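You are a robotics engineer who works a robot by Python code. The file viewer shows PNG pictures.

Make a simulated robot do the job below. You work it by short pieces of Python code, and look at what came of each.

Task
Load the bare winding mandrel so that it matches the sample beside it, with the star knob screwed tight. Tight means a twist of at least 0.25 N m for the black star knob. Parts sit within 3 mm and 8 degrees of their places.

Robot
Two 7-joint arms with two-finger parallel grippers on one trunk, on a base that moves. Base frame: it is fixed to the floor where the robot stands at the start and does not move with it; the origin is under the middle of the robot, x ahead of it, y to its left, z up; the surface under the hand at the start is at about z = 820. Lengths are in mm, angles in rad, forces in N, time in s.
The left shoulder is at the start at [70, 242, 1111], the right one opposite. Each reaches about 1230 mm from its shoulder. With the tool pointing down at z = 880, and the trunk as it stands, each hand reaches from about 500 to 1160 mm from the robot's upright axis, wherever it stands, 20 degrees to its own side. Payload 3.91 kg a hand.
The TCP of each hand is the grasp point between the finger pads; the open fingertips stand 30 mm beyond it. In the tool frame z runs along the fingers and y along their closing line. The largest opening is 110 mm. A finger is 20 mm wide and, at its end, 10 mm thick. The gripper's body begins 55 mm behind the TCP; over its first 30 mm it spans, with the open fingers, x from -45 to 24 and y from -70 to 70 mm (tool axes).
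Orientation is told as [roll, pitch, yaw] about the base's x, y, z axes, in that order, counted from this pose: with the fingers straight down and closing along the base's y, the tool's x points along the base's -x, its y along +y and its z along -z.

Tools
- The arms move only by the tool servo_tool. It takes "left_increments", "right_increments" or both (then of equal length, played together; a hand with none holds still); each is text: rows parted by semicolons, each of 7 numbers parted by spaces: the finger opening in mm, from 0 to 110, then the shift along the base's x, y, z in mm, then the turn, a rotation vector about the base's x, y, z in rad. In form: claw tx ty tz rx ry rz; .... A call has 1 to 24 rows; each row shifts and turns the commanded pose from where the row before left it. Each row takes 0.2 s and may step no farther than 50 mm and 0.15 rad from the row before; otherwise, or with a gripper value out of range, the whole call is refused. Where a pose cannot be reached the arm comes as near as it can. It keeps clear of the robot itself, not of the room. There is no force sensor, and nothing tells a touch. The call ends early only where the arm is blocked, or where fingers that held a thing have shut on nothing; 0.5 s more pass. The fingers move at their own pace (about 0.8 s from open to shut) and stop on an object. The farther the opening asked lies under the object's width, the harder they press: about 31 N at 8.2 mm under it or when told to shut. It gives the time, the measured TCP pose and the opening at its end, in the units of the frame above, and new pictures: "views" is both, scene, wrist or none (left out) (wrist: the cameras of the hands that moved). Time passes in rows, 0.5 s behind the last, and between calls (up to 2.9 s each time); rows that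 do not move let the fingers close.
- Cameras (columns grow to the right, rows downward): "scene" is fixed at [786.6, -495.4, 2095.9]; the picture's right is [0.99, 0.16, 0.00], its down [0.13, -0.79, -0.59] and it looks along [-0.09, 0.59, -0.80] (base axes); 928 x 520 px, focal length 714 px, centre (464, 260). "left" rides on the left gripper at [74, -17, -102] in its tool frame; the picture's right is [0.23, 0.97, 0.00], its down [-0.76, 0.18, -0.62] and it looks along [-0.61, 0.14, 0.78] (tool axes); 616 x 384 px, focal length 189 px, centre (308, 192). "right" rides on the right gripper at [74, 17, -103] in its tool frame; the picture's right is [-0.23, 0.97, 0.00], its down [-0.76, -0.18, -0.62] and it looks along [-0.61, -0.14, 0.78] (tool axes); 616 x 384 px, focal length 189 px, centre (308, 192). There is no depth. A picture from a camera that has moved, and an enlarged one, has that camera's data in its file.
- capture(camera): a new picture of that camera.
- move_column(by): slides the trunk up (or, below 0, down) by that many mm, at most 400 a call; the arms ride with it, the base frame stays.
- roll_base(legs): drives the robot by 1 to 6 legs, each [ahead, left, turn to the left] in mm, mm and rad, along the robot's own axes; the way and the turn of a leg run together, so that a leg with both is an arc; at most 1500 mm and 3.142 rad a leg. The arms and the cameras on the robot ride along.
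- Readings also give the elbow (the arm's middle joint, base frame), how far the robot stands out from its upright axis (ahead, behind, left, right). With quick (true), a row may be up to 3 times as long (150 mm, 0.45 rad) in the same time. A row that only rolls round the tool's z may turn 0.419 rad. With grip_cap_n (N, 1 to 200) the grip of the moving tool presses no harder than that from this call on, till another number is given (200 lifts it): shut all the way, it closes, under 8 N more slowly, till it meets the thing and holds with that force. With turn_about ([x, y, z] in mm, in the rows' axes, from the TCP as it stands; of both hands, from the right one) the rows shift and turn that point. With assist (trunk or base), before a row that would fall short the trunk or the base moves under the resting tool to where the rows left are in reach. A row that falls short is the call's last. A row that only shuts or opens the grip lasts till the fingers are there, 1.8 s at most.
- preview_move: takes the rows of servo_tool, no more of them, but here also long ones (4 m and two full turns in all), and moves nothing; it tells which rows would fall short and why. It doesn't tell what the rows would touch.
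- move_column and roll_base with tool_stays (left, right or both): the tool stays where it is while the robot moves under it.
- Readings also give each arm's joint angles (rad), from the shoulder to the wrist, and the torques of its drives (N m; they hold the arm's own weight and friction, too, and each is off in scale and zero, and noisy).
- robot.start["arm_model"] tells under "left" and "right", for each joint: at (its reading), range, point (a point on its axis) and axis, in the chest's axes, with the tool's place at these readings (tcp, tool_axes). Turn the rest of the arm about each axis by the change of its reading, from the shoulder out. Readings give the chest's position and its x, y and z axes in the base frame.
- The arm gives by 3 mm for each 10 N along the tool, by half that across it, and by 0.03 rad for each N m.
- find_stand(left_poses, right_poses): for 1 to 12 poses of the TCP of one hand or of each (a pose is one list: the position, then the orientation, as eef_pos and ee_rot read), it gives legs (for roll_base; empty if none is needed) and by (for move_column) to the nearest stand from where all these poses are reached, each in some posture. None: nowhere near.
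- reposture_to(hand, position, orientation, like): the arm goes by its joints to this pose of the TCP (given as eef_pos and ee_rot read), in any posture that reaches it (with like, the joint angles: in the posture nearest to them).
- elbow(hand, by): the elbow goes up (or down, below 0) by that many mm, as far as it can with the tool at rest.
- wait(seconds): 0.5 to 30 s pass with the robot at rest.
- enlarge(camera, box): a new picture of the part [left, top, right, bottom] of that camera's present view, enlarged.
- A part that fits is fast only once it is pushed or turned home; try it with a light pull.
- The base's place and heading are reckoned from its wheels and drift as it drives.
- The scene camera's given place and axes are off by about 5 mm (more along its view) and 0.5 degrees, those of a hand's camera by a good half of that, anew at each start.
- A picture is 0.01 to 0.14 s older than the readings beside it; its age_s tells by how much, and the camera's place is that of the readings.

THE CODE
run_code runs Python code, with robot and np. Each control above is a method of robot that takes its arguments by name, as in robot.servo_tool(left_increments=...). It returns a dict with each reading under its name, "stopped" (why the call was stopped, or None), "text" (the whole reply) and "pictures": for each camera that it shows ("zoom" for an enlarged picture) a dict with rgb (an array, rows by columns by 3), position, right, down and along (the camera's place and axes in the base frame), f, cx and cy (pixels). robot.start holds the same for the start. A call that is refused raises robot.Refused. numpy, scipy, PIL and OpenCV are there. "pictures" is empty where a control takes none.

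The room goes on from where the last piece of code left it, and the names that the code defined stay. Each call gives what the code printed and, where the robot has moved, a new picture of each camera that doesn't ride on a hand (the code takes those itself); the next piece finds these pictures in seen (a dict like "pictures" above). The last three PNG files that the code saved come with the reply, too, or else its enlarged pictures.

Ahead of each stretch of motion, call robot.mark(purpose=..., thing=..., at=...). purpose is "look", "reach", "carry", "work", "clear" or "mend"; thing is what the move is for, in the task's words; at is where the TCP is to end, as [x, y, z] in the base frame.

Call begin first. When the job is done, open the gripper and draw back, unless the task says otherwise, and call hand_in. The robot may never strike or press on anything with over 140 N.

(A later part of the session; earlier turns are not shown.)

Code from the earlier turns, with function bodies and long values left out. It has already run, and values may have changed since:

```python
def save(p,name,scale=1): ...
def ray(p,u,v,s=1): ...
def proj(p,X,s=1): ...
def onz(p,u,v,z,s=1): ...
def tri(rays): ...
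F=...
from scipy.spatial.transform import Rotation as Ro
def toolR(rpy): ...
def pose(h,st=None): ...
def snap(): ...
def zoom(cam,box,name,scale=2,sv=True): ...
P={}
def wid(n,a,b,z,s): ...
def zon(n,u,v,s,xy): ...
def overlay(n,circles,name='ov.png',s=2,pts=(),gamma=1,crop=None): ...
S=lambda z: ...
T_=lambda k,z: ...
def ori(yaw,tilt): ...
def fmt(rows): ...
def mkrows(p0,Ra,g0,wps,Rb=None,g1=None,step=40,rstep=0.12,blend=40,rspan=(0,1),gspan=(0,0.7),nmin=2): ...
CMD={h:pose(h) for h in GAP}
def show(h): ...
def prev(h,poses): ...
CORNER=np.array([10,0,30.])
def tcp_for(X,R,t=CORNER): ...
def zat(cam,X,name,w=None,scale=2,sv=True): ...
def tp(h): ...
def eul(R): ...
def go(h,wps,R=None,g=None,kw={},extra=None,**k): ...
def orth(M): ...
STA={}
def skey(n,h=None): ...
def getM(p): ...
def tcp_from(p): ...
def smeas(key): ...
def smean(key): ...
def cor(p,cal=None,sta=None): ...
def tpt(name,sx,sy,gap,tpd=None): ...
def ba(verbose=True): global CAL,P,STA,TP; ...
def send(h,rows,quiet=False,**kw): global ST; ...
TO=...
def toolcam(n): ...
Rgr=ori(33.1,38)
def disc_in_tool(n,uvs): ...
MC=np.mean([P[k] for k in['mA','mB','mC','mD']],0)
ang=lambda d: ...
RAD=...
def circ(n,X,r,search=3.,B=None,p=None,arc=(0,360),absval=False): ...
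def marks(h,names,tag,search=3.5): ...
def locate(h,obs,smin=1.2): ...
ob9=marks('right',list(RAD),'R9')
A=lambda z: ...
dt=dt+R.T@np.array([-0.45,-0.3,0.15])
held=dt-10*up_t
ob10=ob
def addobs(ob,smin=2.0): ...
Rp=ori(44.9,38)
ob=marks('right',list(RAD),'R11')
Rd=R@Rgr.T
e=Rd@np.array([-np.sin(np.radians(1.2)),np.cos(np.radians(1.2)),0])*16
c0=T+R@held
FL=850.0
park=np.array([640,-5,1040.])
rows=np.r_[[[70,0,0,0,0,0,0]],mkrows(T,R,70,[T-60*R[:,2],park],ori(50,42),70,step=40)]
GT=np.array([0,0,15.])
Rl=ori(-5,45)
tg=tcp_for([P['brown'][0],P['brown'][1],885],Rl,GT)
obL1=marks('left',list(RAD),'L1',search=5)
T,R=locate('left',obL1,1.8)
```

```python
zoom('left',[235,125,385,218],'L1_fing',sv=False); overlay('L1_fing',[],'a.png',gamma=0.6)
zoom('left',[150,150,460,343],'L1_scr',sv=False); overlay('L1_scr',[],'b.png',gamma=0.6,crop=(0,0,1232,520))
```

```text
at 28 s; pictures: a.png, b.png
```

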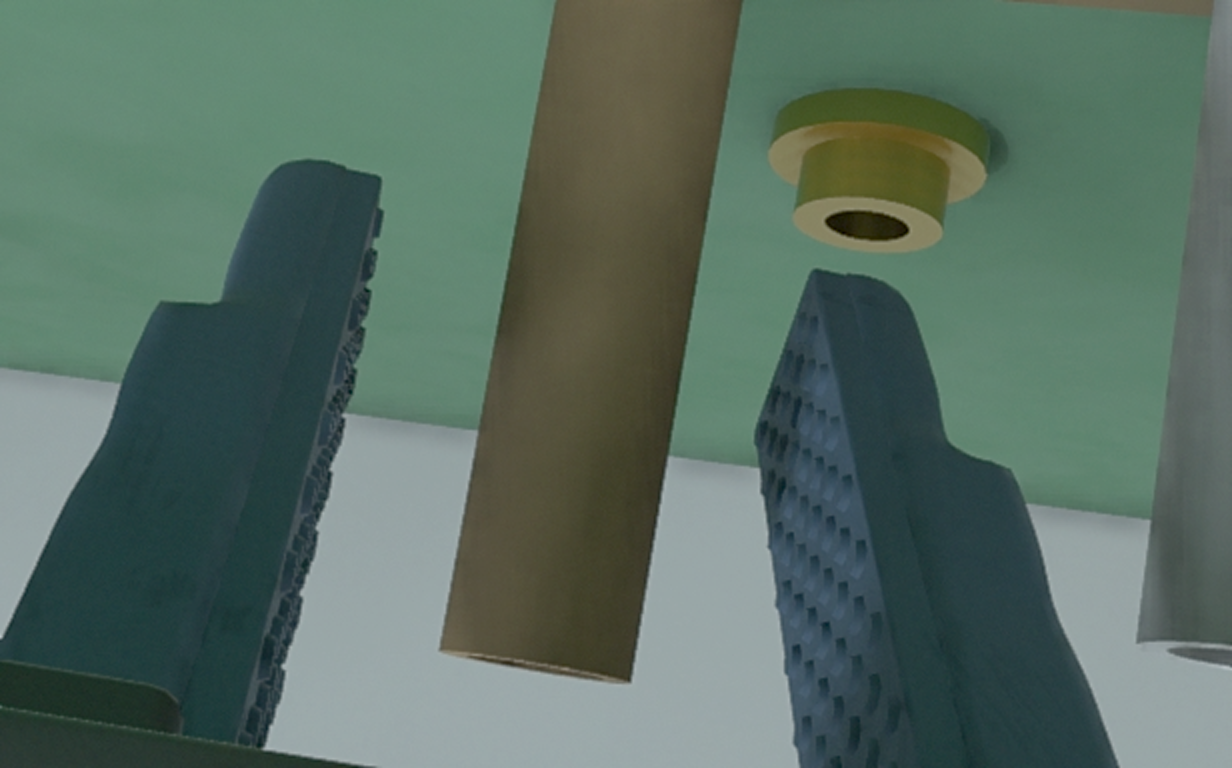

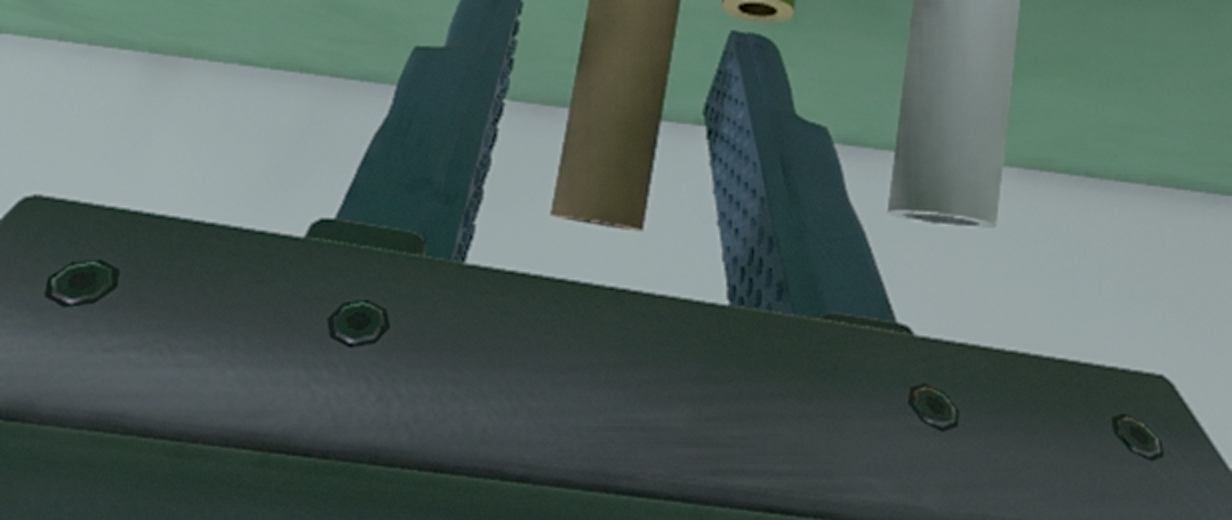

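```python
import time; t0=time.time()
TO+=[('L1_fing',381,178,2,'left','pad',1,-1),('L1_fing',812,270,2,'left','pad',1,1),('L1_fing',755,432,2,'left','pad',-1,1),
('L1_scr',82,281,2,'left','s1',-1,-1),('L1_scr',358,321,2,'left','s2',-1,-1),('L1_scr',935,405,2,'left','s2',-1,1),('L1_scr',1139,435,2,'left','s1',-1,1),
('S13',939,109,2,'left','s1',1,1),('S13',836,528,2,'left','s1',1,-1),('S13',860,431,2,'left','s2',1,-1),('S13',1195,552,2,'left','pad',-1,1),
('R9w',346,525,2,'right','s1',-1,-1),('R9w',444.5,510.5,2,'right','s2',-1,-1)]
addobs(obL1)
for k in RAD:
    new=[]
    for o in F[k]:
        if o[0] in('rack','L_rack','R_rack','mid','far','sample2','L_sample','R_sample','sample','mand2','R_mand','L_mand','R1_mand','R1_red','R5_mand','R4'):
            c,s,_=circ(o[0],P[k],RAD[k],1.0)
            if s>1.7: o=(o[0],c[0],c[1],1)
        new.append(o)
    F[k]=new
ba(); print(time.time()-t0)
MC=np.mean([P[k] for k in['mA','mB','mC','mD']],0); print(MC,zon('mand2',1034,54,2,MC))
T,R=STA[skey('L1w')]; print(T+R@GT,P['brown'])
```

```text
scene [-0.03 -1.87 -4.88] [-0.03 -0.03 -0.23]
left [ 2.68  0.95 -0.9 ] [ 0.15 -0.24  0.  ]
right [ 1.97 -1.12 -3.27] [-0.09 -0.05  0.47]
{'brown': array([833.04, 393.82, 910.18]), 'white': array([819.52, 452.31, 900.18]), 'grey': array([806.  , 510.72, 887.25]), 'short': array([792.52, 569.16, 868.2 ]), 'blue': array([846.93, 689.27, 832.2 ]), 'brass': array([911.39, 432.72, 834.16]), 'knob': array([723.11, 332.31, 841.06]), 'sknob': array([ 974.11,    5.67, 1044.16]), 'spin': array([970.08,  21.45, 859.33]), 'shole': array([912.8 ,  43.96, 830.4 ]), 'spin2': array([977.4 ,  -9.66, 859.68]), 'shole2': array([1012.15,   66.89,  830.4 ]), 'shole3': array([1035.02,  -32.39,  830.4 ]), 'mA': array([765.89, 235.84, 830.4 ]), 'mB': array([788.82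, 136.47, 830.4 ]), 'mC': array([888.24, 159.36, 830.39]), 'mD': array([865.3, 258.7, 830.4]), 'red': array([702.19, 174.58, 839.99]), 'disc': array([725.85,   1.33, 829.94]), 'dh1': array([718.98,  15.82, 829.94]), 'dh2': array([732.76, -13.09, 829.94]), 'mpin': array([830.58, 181.77, 858.86]), 'discB': array([730.85,   4.22, 829.94]), 'dh1B': array([730.66,  20.22, 829.95]), 'dh2B': array([731.15, -11.76, 829.94]), 'mpin2': array([823.65, 213.11, 858.86])}
{'pad': array([ 9.73,  0.89, 29.66]), 's1': array([-23.39,  45.94, -64.29]), 's2': array([-23.41,  25.24, -64.25])}
('left', 0.0) [ 484.64  575.94 1249.91] [-0.03  0.04 -0.01] [array([-1.54,  0.66, -0.01]), array([ 0.17, -0.21,  0.38])]
('left', 27.8) [819.89 394.35 895.86] [ -0.26 -45.    -4.9 ] [array([-0.79, -0.05, -0.26]), array([ 0.72, -0.95,  0.52])]
('right', 0.0) [ 640.27   43.26 1215.14] [-0.07 -0.01 -0.01] [array([ 0.03, -0.26, -0.34]), array([ 0.35,  0.21, -0.23])]
('right', 3.1) [713.35  -3.71 888.89] [ -0.28 -39.98  25.97] [array([0.45, 0.61, 0.01]), array([-0.72,  0.25, -1.  ])]
('right', 4.3) [716.03  -4.8  850.87] [  0.32 -40.04  25.57] [array([-0.13, -0.4 ,  0.03]), array([ 1.05,  0.76, -0.28])]
('right', 7.1) [725.76  14.56 965.07] [  0.25 -39.66  22.15] [array([ 1.84, -0.86,  0.83]), array([-0.82,  0.09,  1.01])]
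('right', 8.9) [720.08  -1.42 851.61] [ -0.19 -38.03  33.1 ] [array([-0.48,  0.42, -0.41]), array([-0.32, -0.08,  0.48])]
('right', 15.0) [ 819.55  189.68 1066.91] [  0.17 -38.01  44.91] [array([-0.75, -0.48, -0.01]), array([0.28, 0.37, 0.67])]
('right', 17.7) [818.98 189.17 983.69] [  0.21 -38.17  44.44] [array([ 0.02, -1.77, -0.39]), array([ 1.41, -0.03,  0.1 ])]
('right', 19.5) [818.94 189.56 892.96] [ -0.3  -37.73  45.18] [array([-0.24, -0.06, -0.26]), array([-0.52,  1.79, -0.74])]
[(0.67, 'pad', 'S6'), (0.65, 'pad', 'S6'), (0.48, 'pad', 'S1_disc'), (0.46, 'pad', 'S13'), (0.43, 'pad', 'R1_fing'), (0.37, 'red', 'R4w'), (0.27, 's1', 'R9w'), (0.26, 'mpin', 'R_mand')] 0.10213229385340172
3.6174402236938477
[827.06 197.59 830.4 ] (np.float64(1030.85), np.float64(0.07))
[830.45 393.38 885.25] [833.04 393.82 910.18]
at 28 s; pictures: none, as the robot has not moved
```

```python
STUD=1030.8
CMD['left']=(T,R); rv=Ro.from_matrix(Rl@R.T).as_rotvec()
send('left',[[30,1.6,0.5,0,*rv],[0,0,0,0,0,0,0]],grip_cap_n=15)
T,R=CMD['left']; held=R.T@(P['brown']-[0,0,80]-T); print(held)
zoom('left',[200,85,420,222],'L2')
tgt=tcp_for([MC[0],MC[1],STUD+5],Rl,held)
robot.mark(purpose='carry',thing='long brown tube onto the mandrel',at=tcp_for([MC[0],MC[1],860],Rl,held).tolist())
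go('left',[T+[0,0,150],tgt+[0,70,18],tgt+[0,0,18],tgt],Rl,step=30,blend=70)
zoom('left',[200,65,420,202],'L3'); zat('scene',[MC[0],MC[1],STUD+40],'S14');
```

```text
t 29.3 left [821.5, 394.8, 896.9] [  0.   -45.09  -5.1 ] gap 16.6 stopped None
  q [-0.894, 2.176, 0.532, 1.977, 0.805, -0.576, 1.386] tau [36.3, 20.98, 15.47, -7.64, -0.58, -0.17, -0.01] elbow [339.3, 673.0, 1290.6] chest [10.3, 1.7, 1113.1]
  meas-cmd [ 0.01 -0.05  1.04] [-0.01 -0.09 -0.1 ]
[38.24 -0.03 54.64]
t 32.7 left [814.3, 196.0, 1102.2] [  0.17 -45.03  -5.21] gap 16.5 stopped None
  q [-0.756, 2.41, 0.81, 2.026, 1.216, -0.846, 1.344] tau [37.92, 15.07, 15.13, -9.88, -0.58, -0.08, 0.01] elbow [377.7, 584.2, 1399.1] chest [10.4, -0.2, 1111.3]
  meas-cmd [-1.22 -2.63  0.72] [ 0.12 -0.05 -0.09]
  cam-cmd  [-0.59 -2.16  3.15] [-0.01 -0.1  -0.  ]
at 33 s; pictures: scene, L2.png, L3.png, S14.png
```

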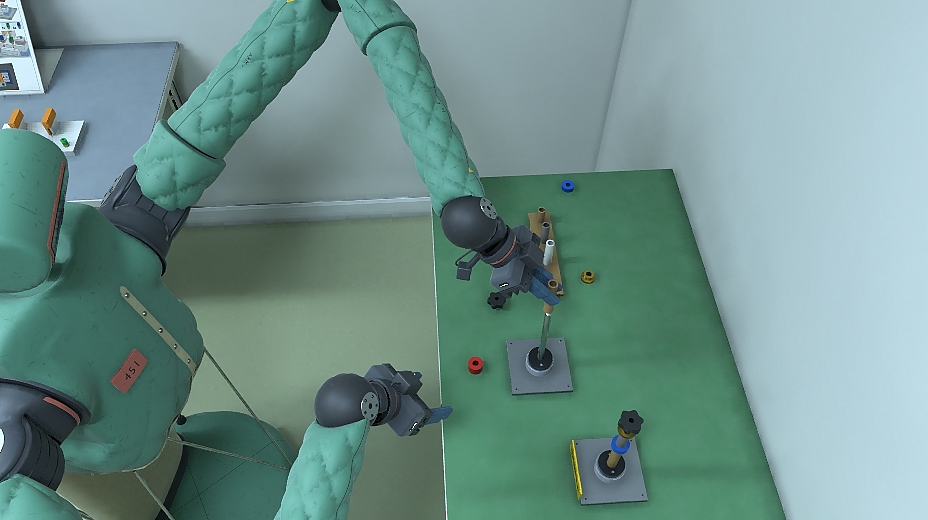

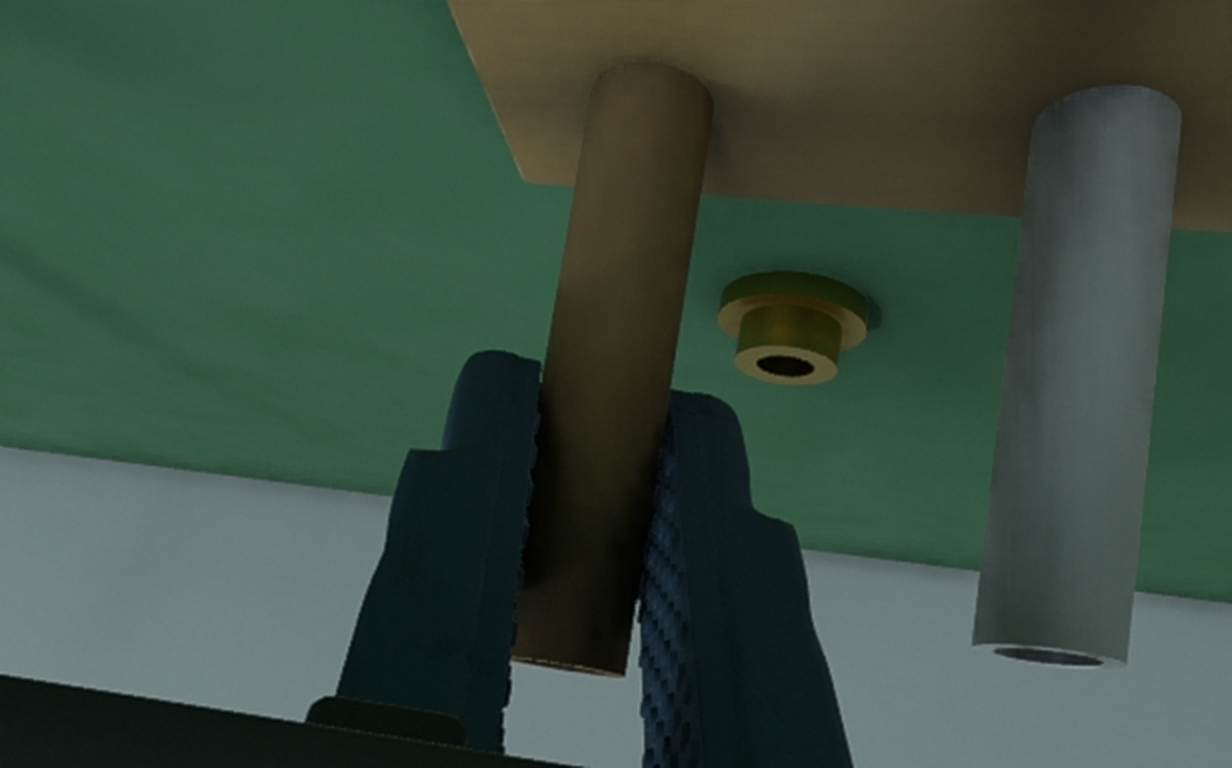

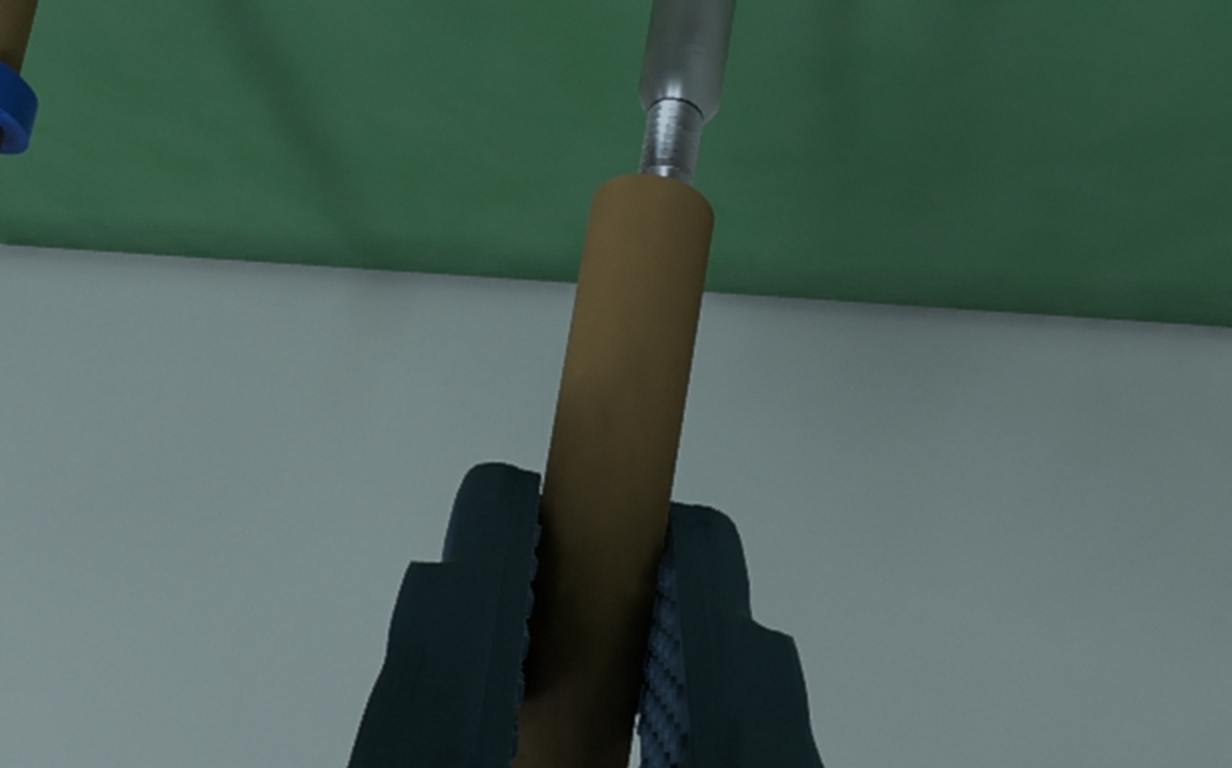

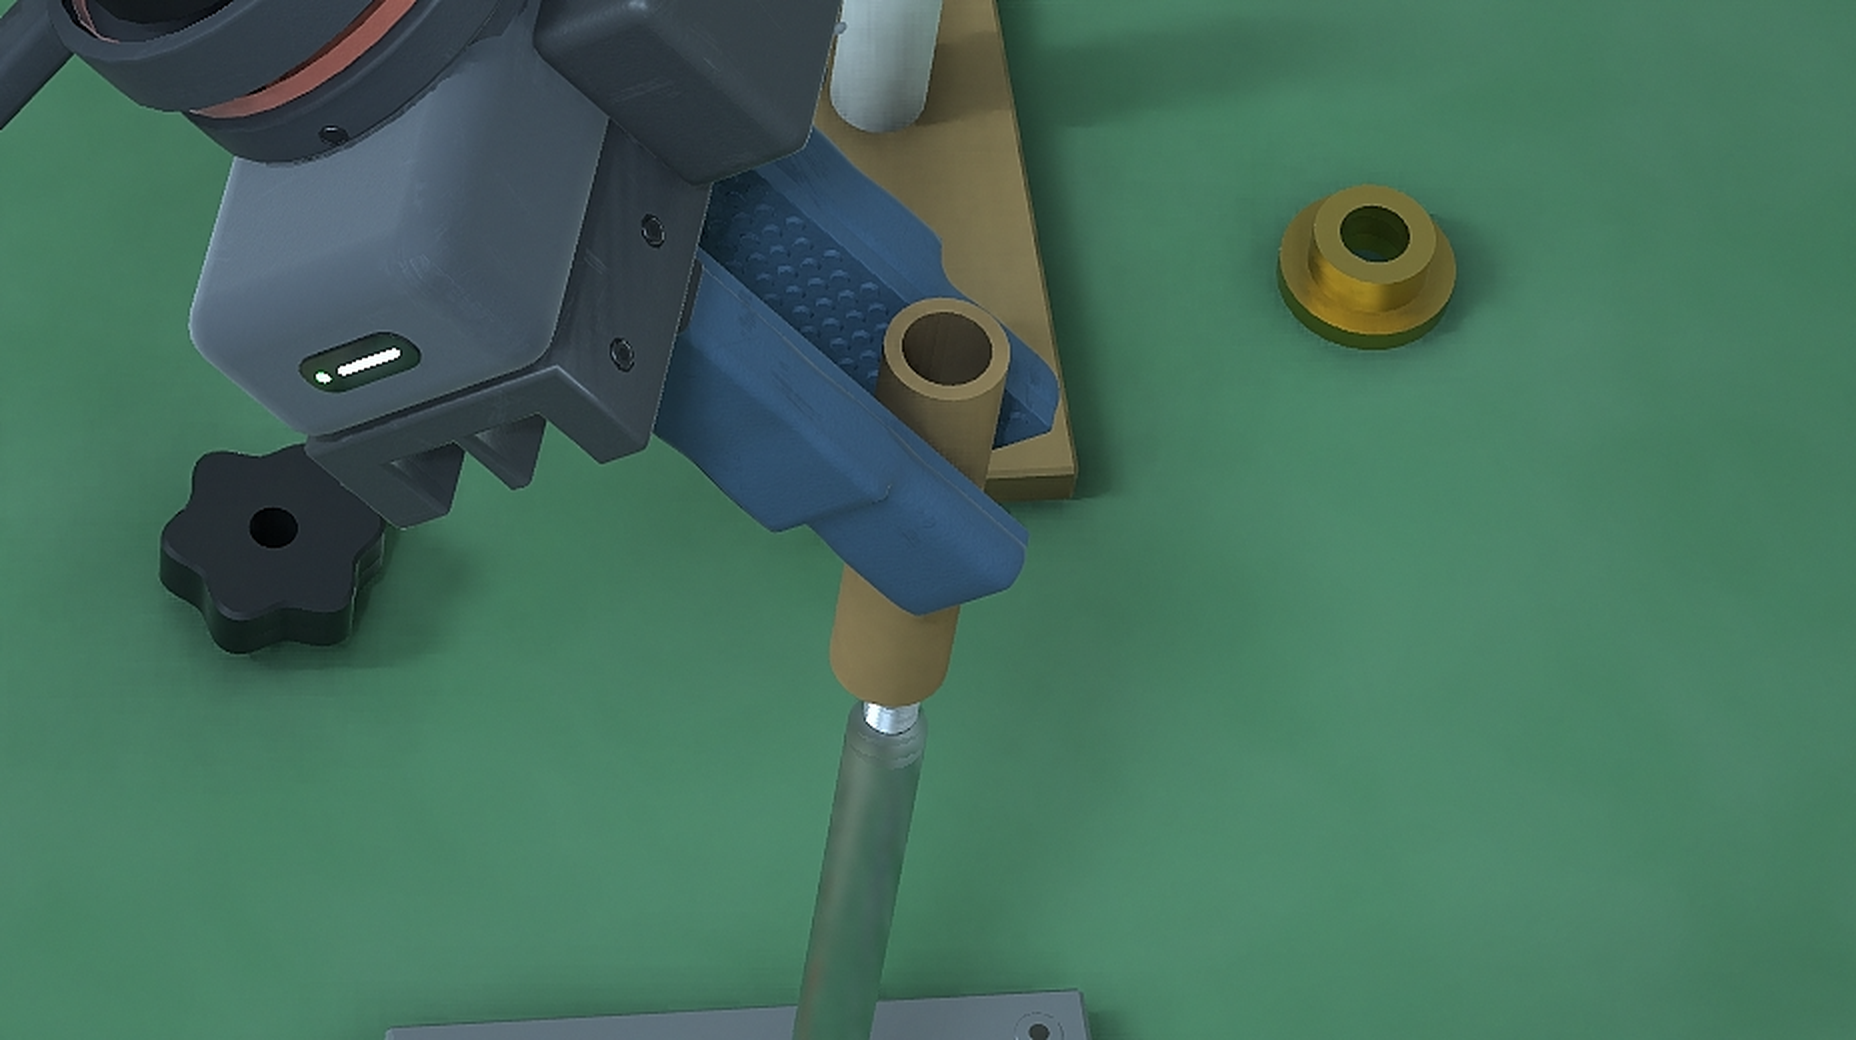

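```python
LM=[k for k in RAD if k!='brown']
ob=marks('left',LM,'L3'); T,R=locate('left',ob,1.9); addobs(ob,2.1)
up=R@Rl.T@[0,0,1]; b=T+R@held; top=b+80*up; print('bottom',b,'top',top,MC)
def chk(n,X,r,**k):
    c,s,_=circ(n,X,r,2.5,**k); Y=onz(cor(n),c[0],c[1],X[2]); print(n,'seen-model',Y-X,'score',round(s,2)); return Y
chk('S14',top,6.3); chk('S14',b,8.75,arc=(190,350),absval=True)
overlay('L3',[(A(1000),6),(A(1015),6),(A(1020),4),(b,8.75)],s=4,crop=(1000,0,1700,600))
zat('right',A(1030),'R14');
```

```text
{'shole2': 0.06, 'brass': 0.06, 'sknob': 0.08}
located [ 814.45  197.02 1102.96] [  0.2  -45.01  -5.15] minus cmd [-1.07 -1.61  1.49] [ 0.14 -0.03 -0.  ]
bottom [ 826.02  196.14 1037.29] top [ 825.98  195.95 1117.29] [827.06 197.59 830.4 ]
S14 seen-model [-0.17 -0.47  0.  ] score 2.95
S14 seen-model [-0.56 -0.69  0.  ] score 2.1
at 33 s; pictures: marks.png, ov.png, R14.png
```

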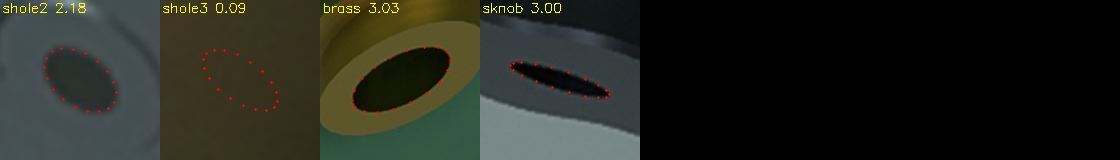

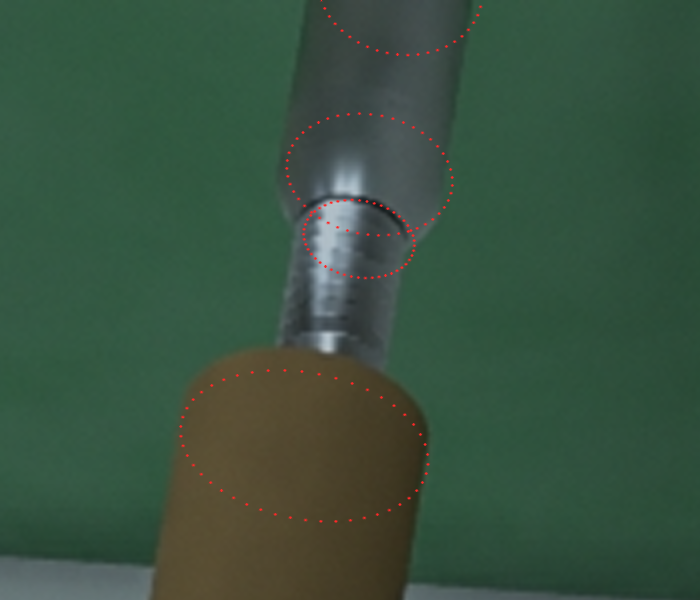

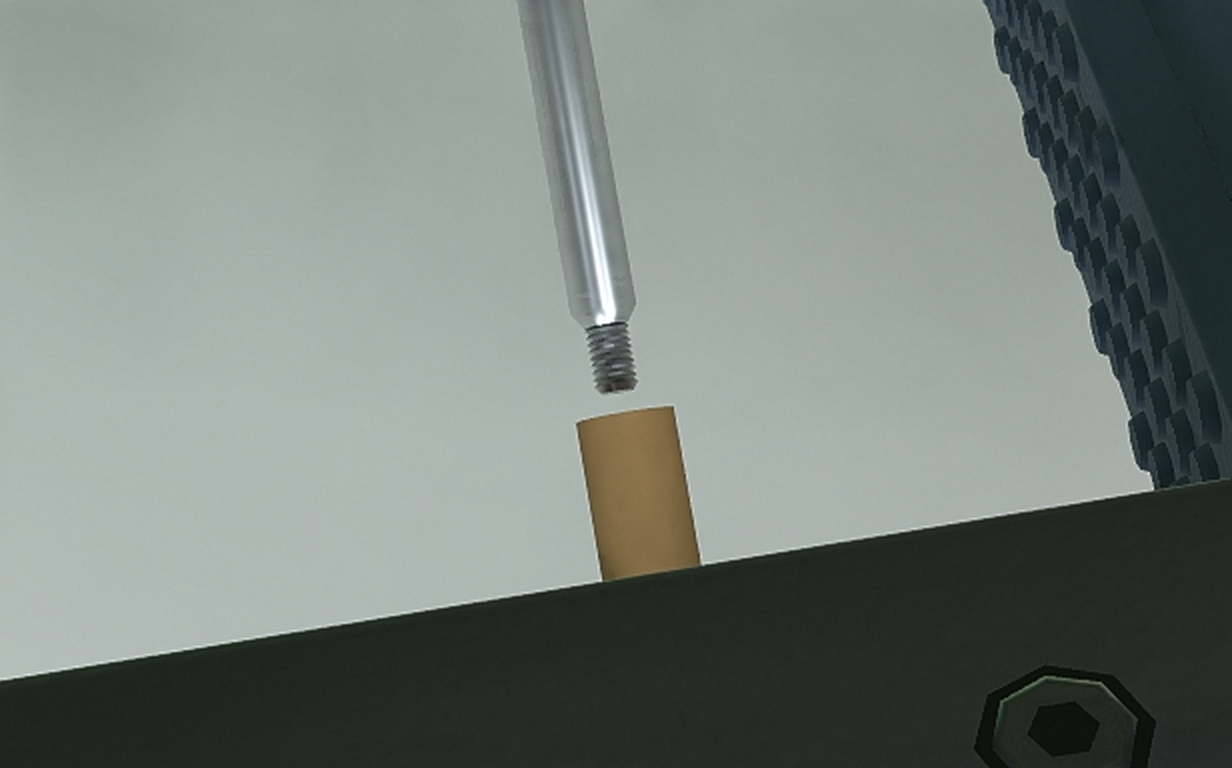

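```python
SC=(P['shole']+P['shole3'])/2; S=lambda z:[SC[0],SC[1],z]; print(SC)
obr=marks('right',LM,'R14'); locate('right',obr,1.9)
zat('right',S(950),'R14s',w=220,sv=False)
cs=[(S(860),24),(S(942),15),(S(954),15),(S(1013),16),(S(1018),16),(S(1027),11),(S(1044.2),4.25)]
overlay('R14s',cs,'a.png',s=3,crop=(500,0,1350,1152))
zat('left',S(985),'L3s',w=170,sv=False); overlay('L3s',cs,'b.png',s=3,gamma=0.7)
```

```text
[973.91   5.78 830.4 ]
{'mA': 0.05, 'mB': 0.06, 'mC': 0.07, 'mD': 1.39, 'shole2': 0.06, 'shole3': 0.05, 'grey': 0.05, 'short': 0.06, 'brass': 0.09, 'red': 0.01, 'knob': 0.06}
located [ 640.18   -4.8  1040.24] [ -0.23 -41.87  49.88] minus cmd [0.18 0.2  0.24] [-0.21 -0.05 -0.28]
at 33 s; pictures: marks.png, a.png, b.png
```

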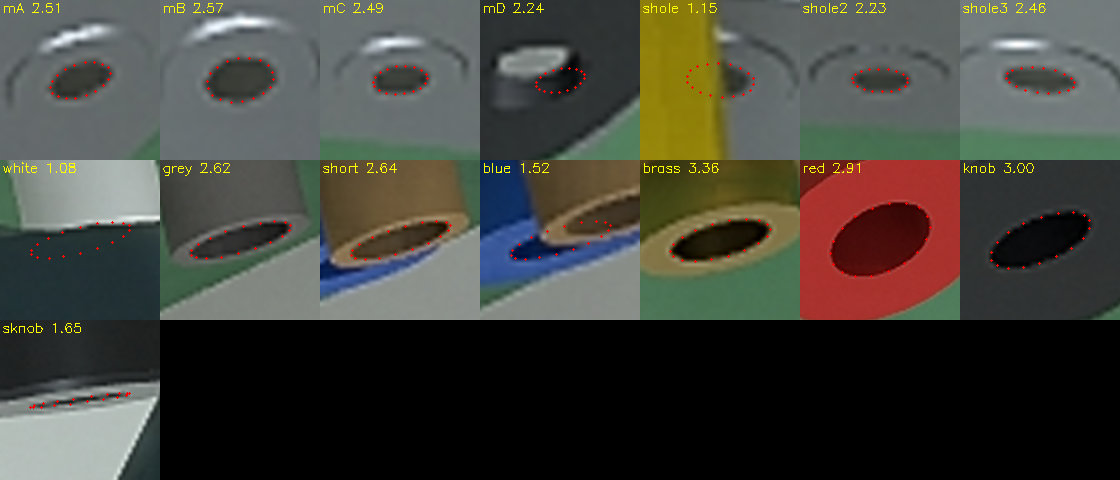

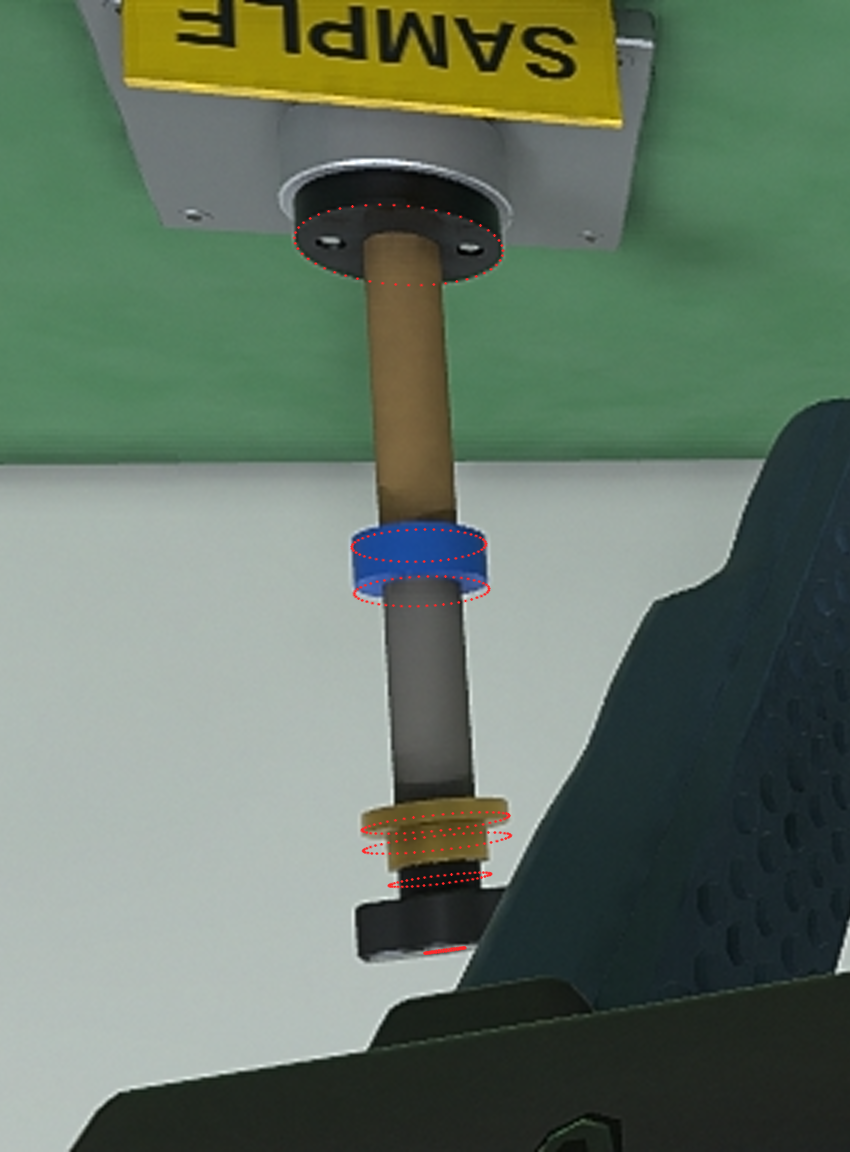

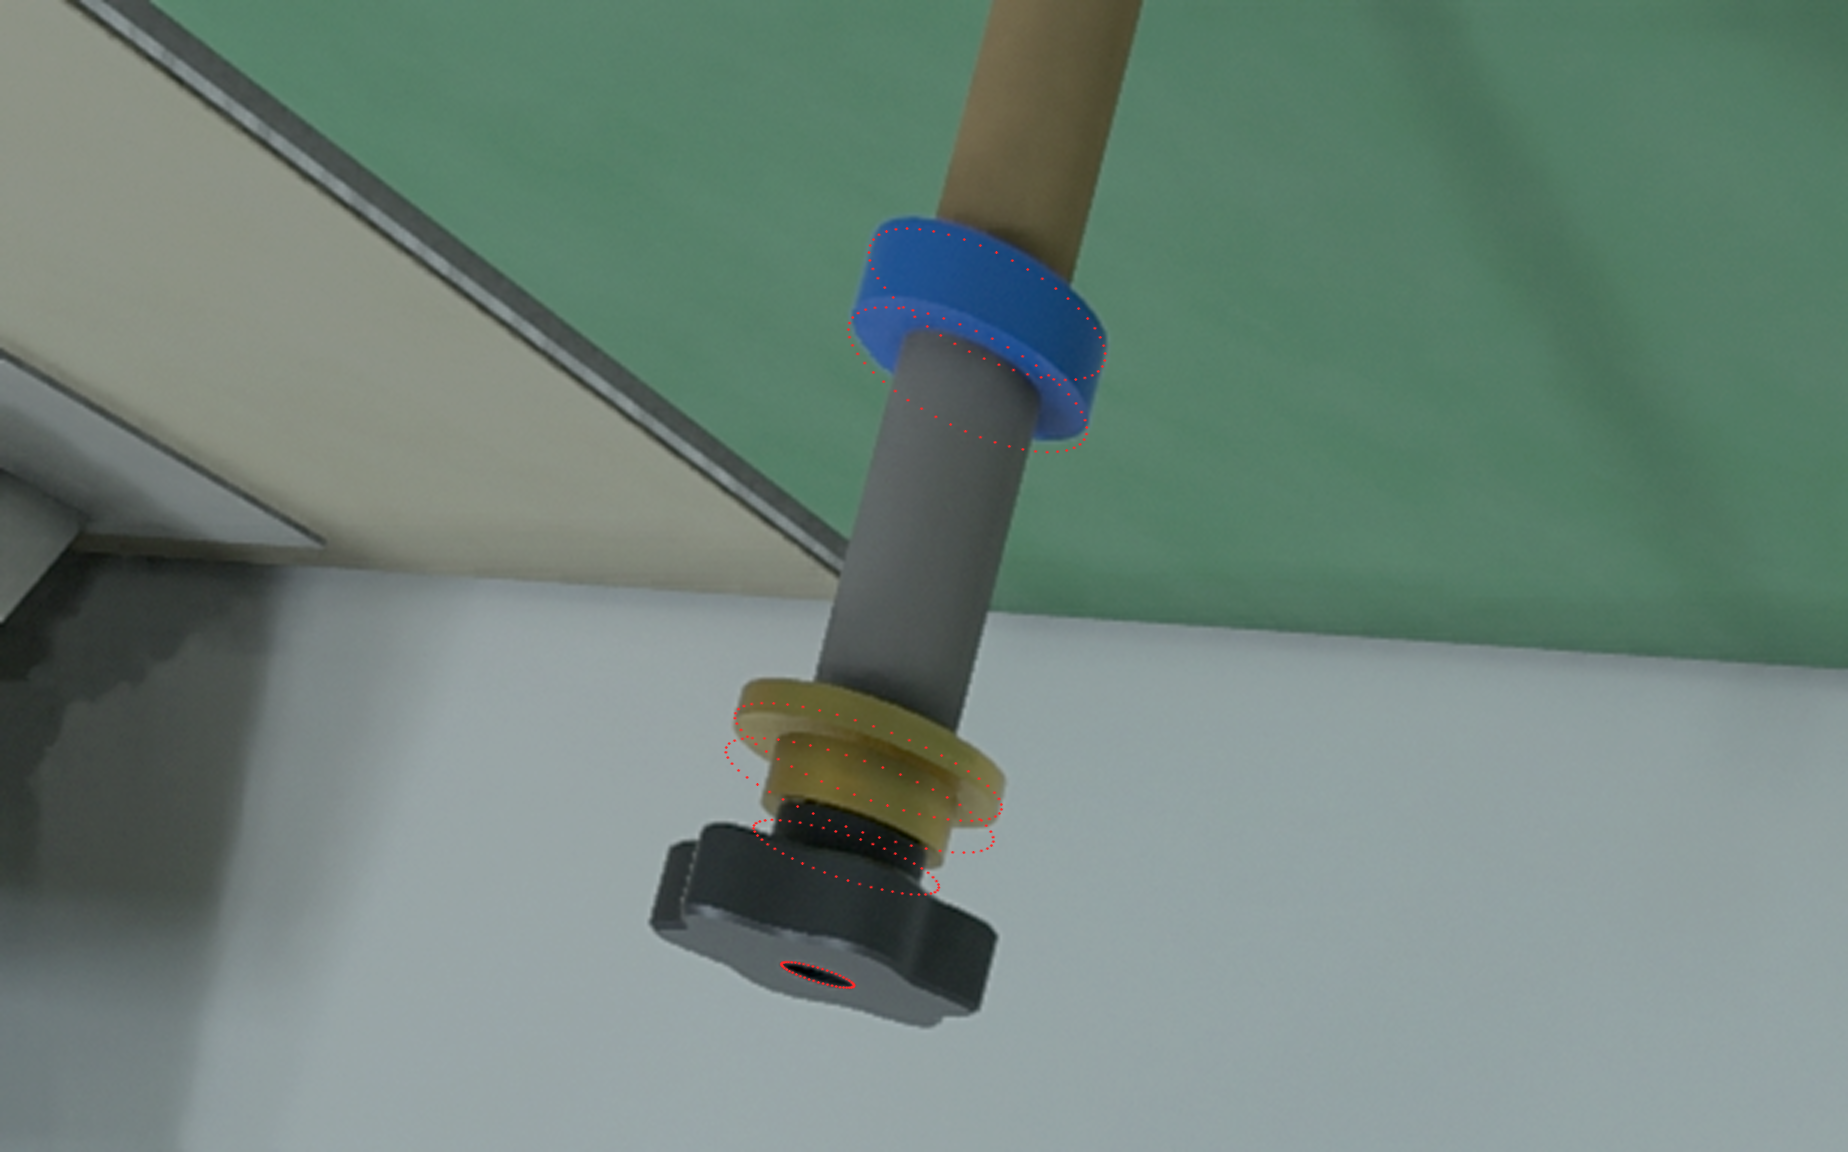

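```python
T,R=STA[skey('L3')]; T=T+[-0.2,0.45,0]; CMD['left']=(T,R)
held=R.T@(np.array([825.65,196.62,1035.5])-T)
rv=Ro.from_matrix(Rl@R.T).as_rotvec(); d=tcp_for(A(1035.5),Rl,held)-T; print(d)
send('left',[[0,d[0],d[1],-3,*rv]]+[[0,0,0,-z,0,0,0] for z in(5,5,5,5,7,10,15,20,22,22,22,16,10,4)])
zoom('left',[200,65,420,202],'L4',sv=False)
ob=marks('left',LM,'L4'); T,R=locate('left',ob,1.9); b=T+R@held; print(b)
overlay('L4',[(A(860),24),(b,8.75)],gamma=0.7)
```

```text
[1.44 1.13 0.  ]
t 36.1 left [815.9, 198.6, 931.0] [ -0.06 -45.03  -5.16] gap 16.5 stopped None
  q [-1.007, 2.417, 0.777, 2.047, 0.829, -0.822, 1.611] tau [40.92, 10.57, 14.06, -5.09, -0.64, -1.05, 0.1] elbow [438.3, 580.8, 1317.8] chest [10.8, -0.4, 1111.3]
  meas-cmd [ 0.21 -0.   -0.96] [-0.04 -0.03 -0.2 ]
{'mC': 0.02, 'mD': 0.01, 'shole': 0.01, 'shole2': 0.01, 'brass': 0.05}
located [817.02 198.76 932.11] [  0.03 -45.05  -5.14] minus cmd [1.33 0.16 0.15] [ 0.02 -0.05 -0.12]
[828.46 197.75 864.66]
at 36 s; pictures: scene, marks.png, ov.png
```

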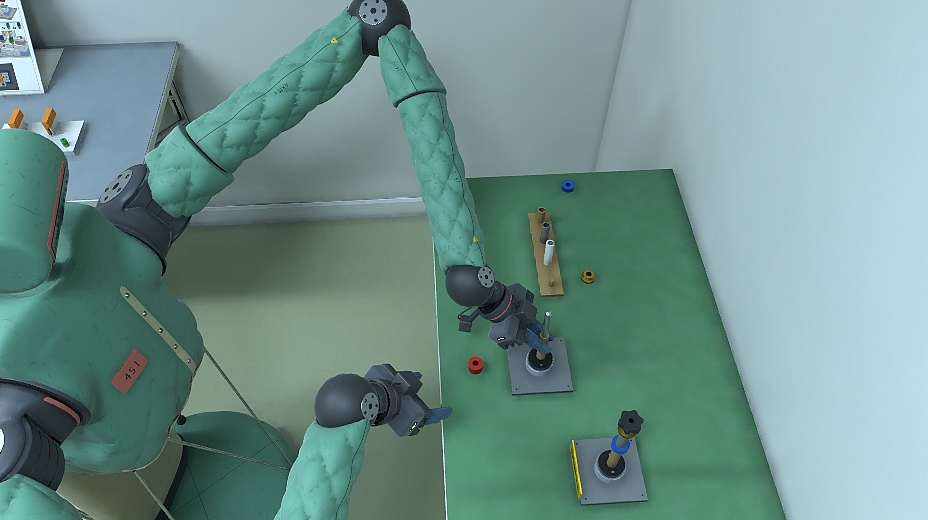

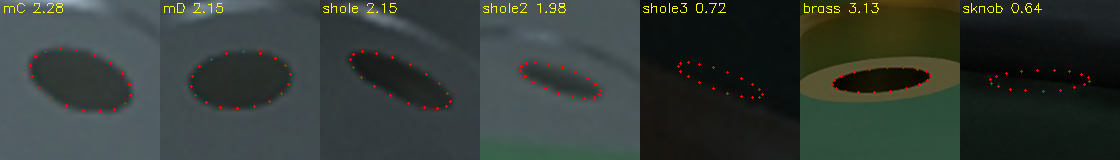

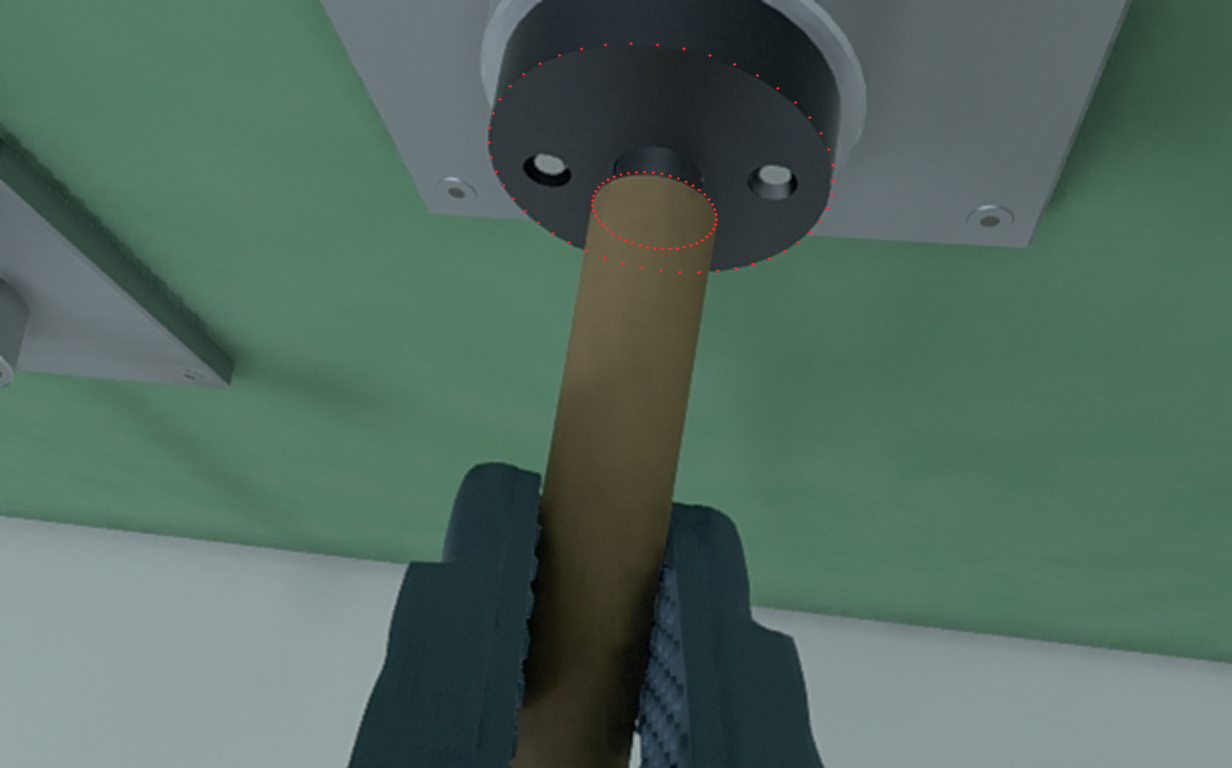

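```python
addobs(ob,2.1); CMD['left']=(T-[0.4,0,0],R)
send('left',[[0,0,0,-3.2,0,0,0],[0,0,0,-1.6,0,0,0]],quiet=True)
T,R=CMD['left']; back=T-75*R[:,2]
robot.mark(purpose='clear',thing='long brown tube',at=back.tolist())
send('left',[[46,0,0,0,0,0,0]],quiet=True)
def fwd(y): return np.array([np.cos(np.radians(y)),np.sin(np.radians(y)),0])
Rg=ori(8,31); c=np.array([P['blue'][0],P['blue'][1],823.5])-2.5*fwd(8); tg=tcp_for(c,Rg)
robot.mark(purpose='reach',thing='blue spacer ring',at=(tg-[0,0,3]).tolist())
go('left',[back,[800,560,995],tg+[0,0,85],tg],Rg,46,step=40,blend=60,rspan=(0.1,0.85))
zoom('left',[235,115,385,208],'L5'); zat('scene',P['blue']+[-10,0,30],'S15')
ob=marks('left',LM,'L5',search=5); T,R=locate('left',ob,1.9); print(T+R@CORNER,c)
```

```text
t 42.4 left [837.8, 689.9, 852.6] [ -0.23 -30.83   8.19] gap 46.3 stopped None
  q [-0.909, 2.0, 0.482, 1.552, 1.567, -0.62, 0.539] tau [33.78, 27.57, 16.39, -5.82, -0.18, 0.07, 0.11] elbow [277.6, 728.2, 1232.3] chest [10.2, 2.0, 1110.2]
  meas-cmd [ 0.16  1.93 -1.77] [-0.22  0.15  0.08]
  cam-cmd  [0.1  1.7  0.78] [-0.23  0.09  0.2 ]
{'blue': 0.02}
located [837.66 689.64 853.44] [ -0.24 -30.85   8.26] minus cmd [ 0.02  1.67 -0.93] [-0.23  0.12  0.14]
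[844.41 690.49 822.55] [844.45 688.93 823.5 ]
at 42 s; pictures: scene, L5.png, S15.png, marks.png
```

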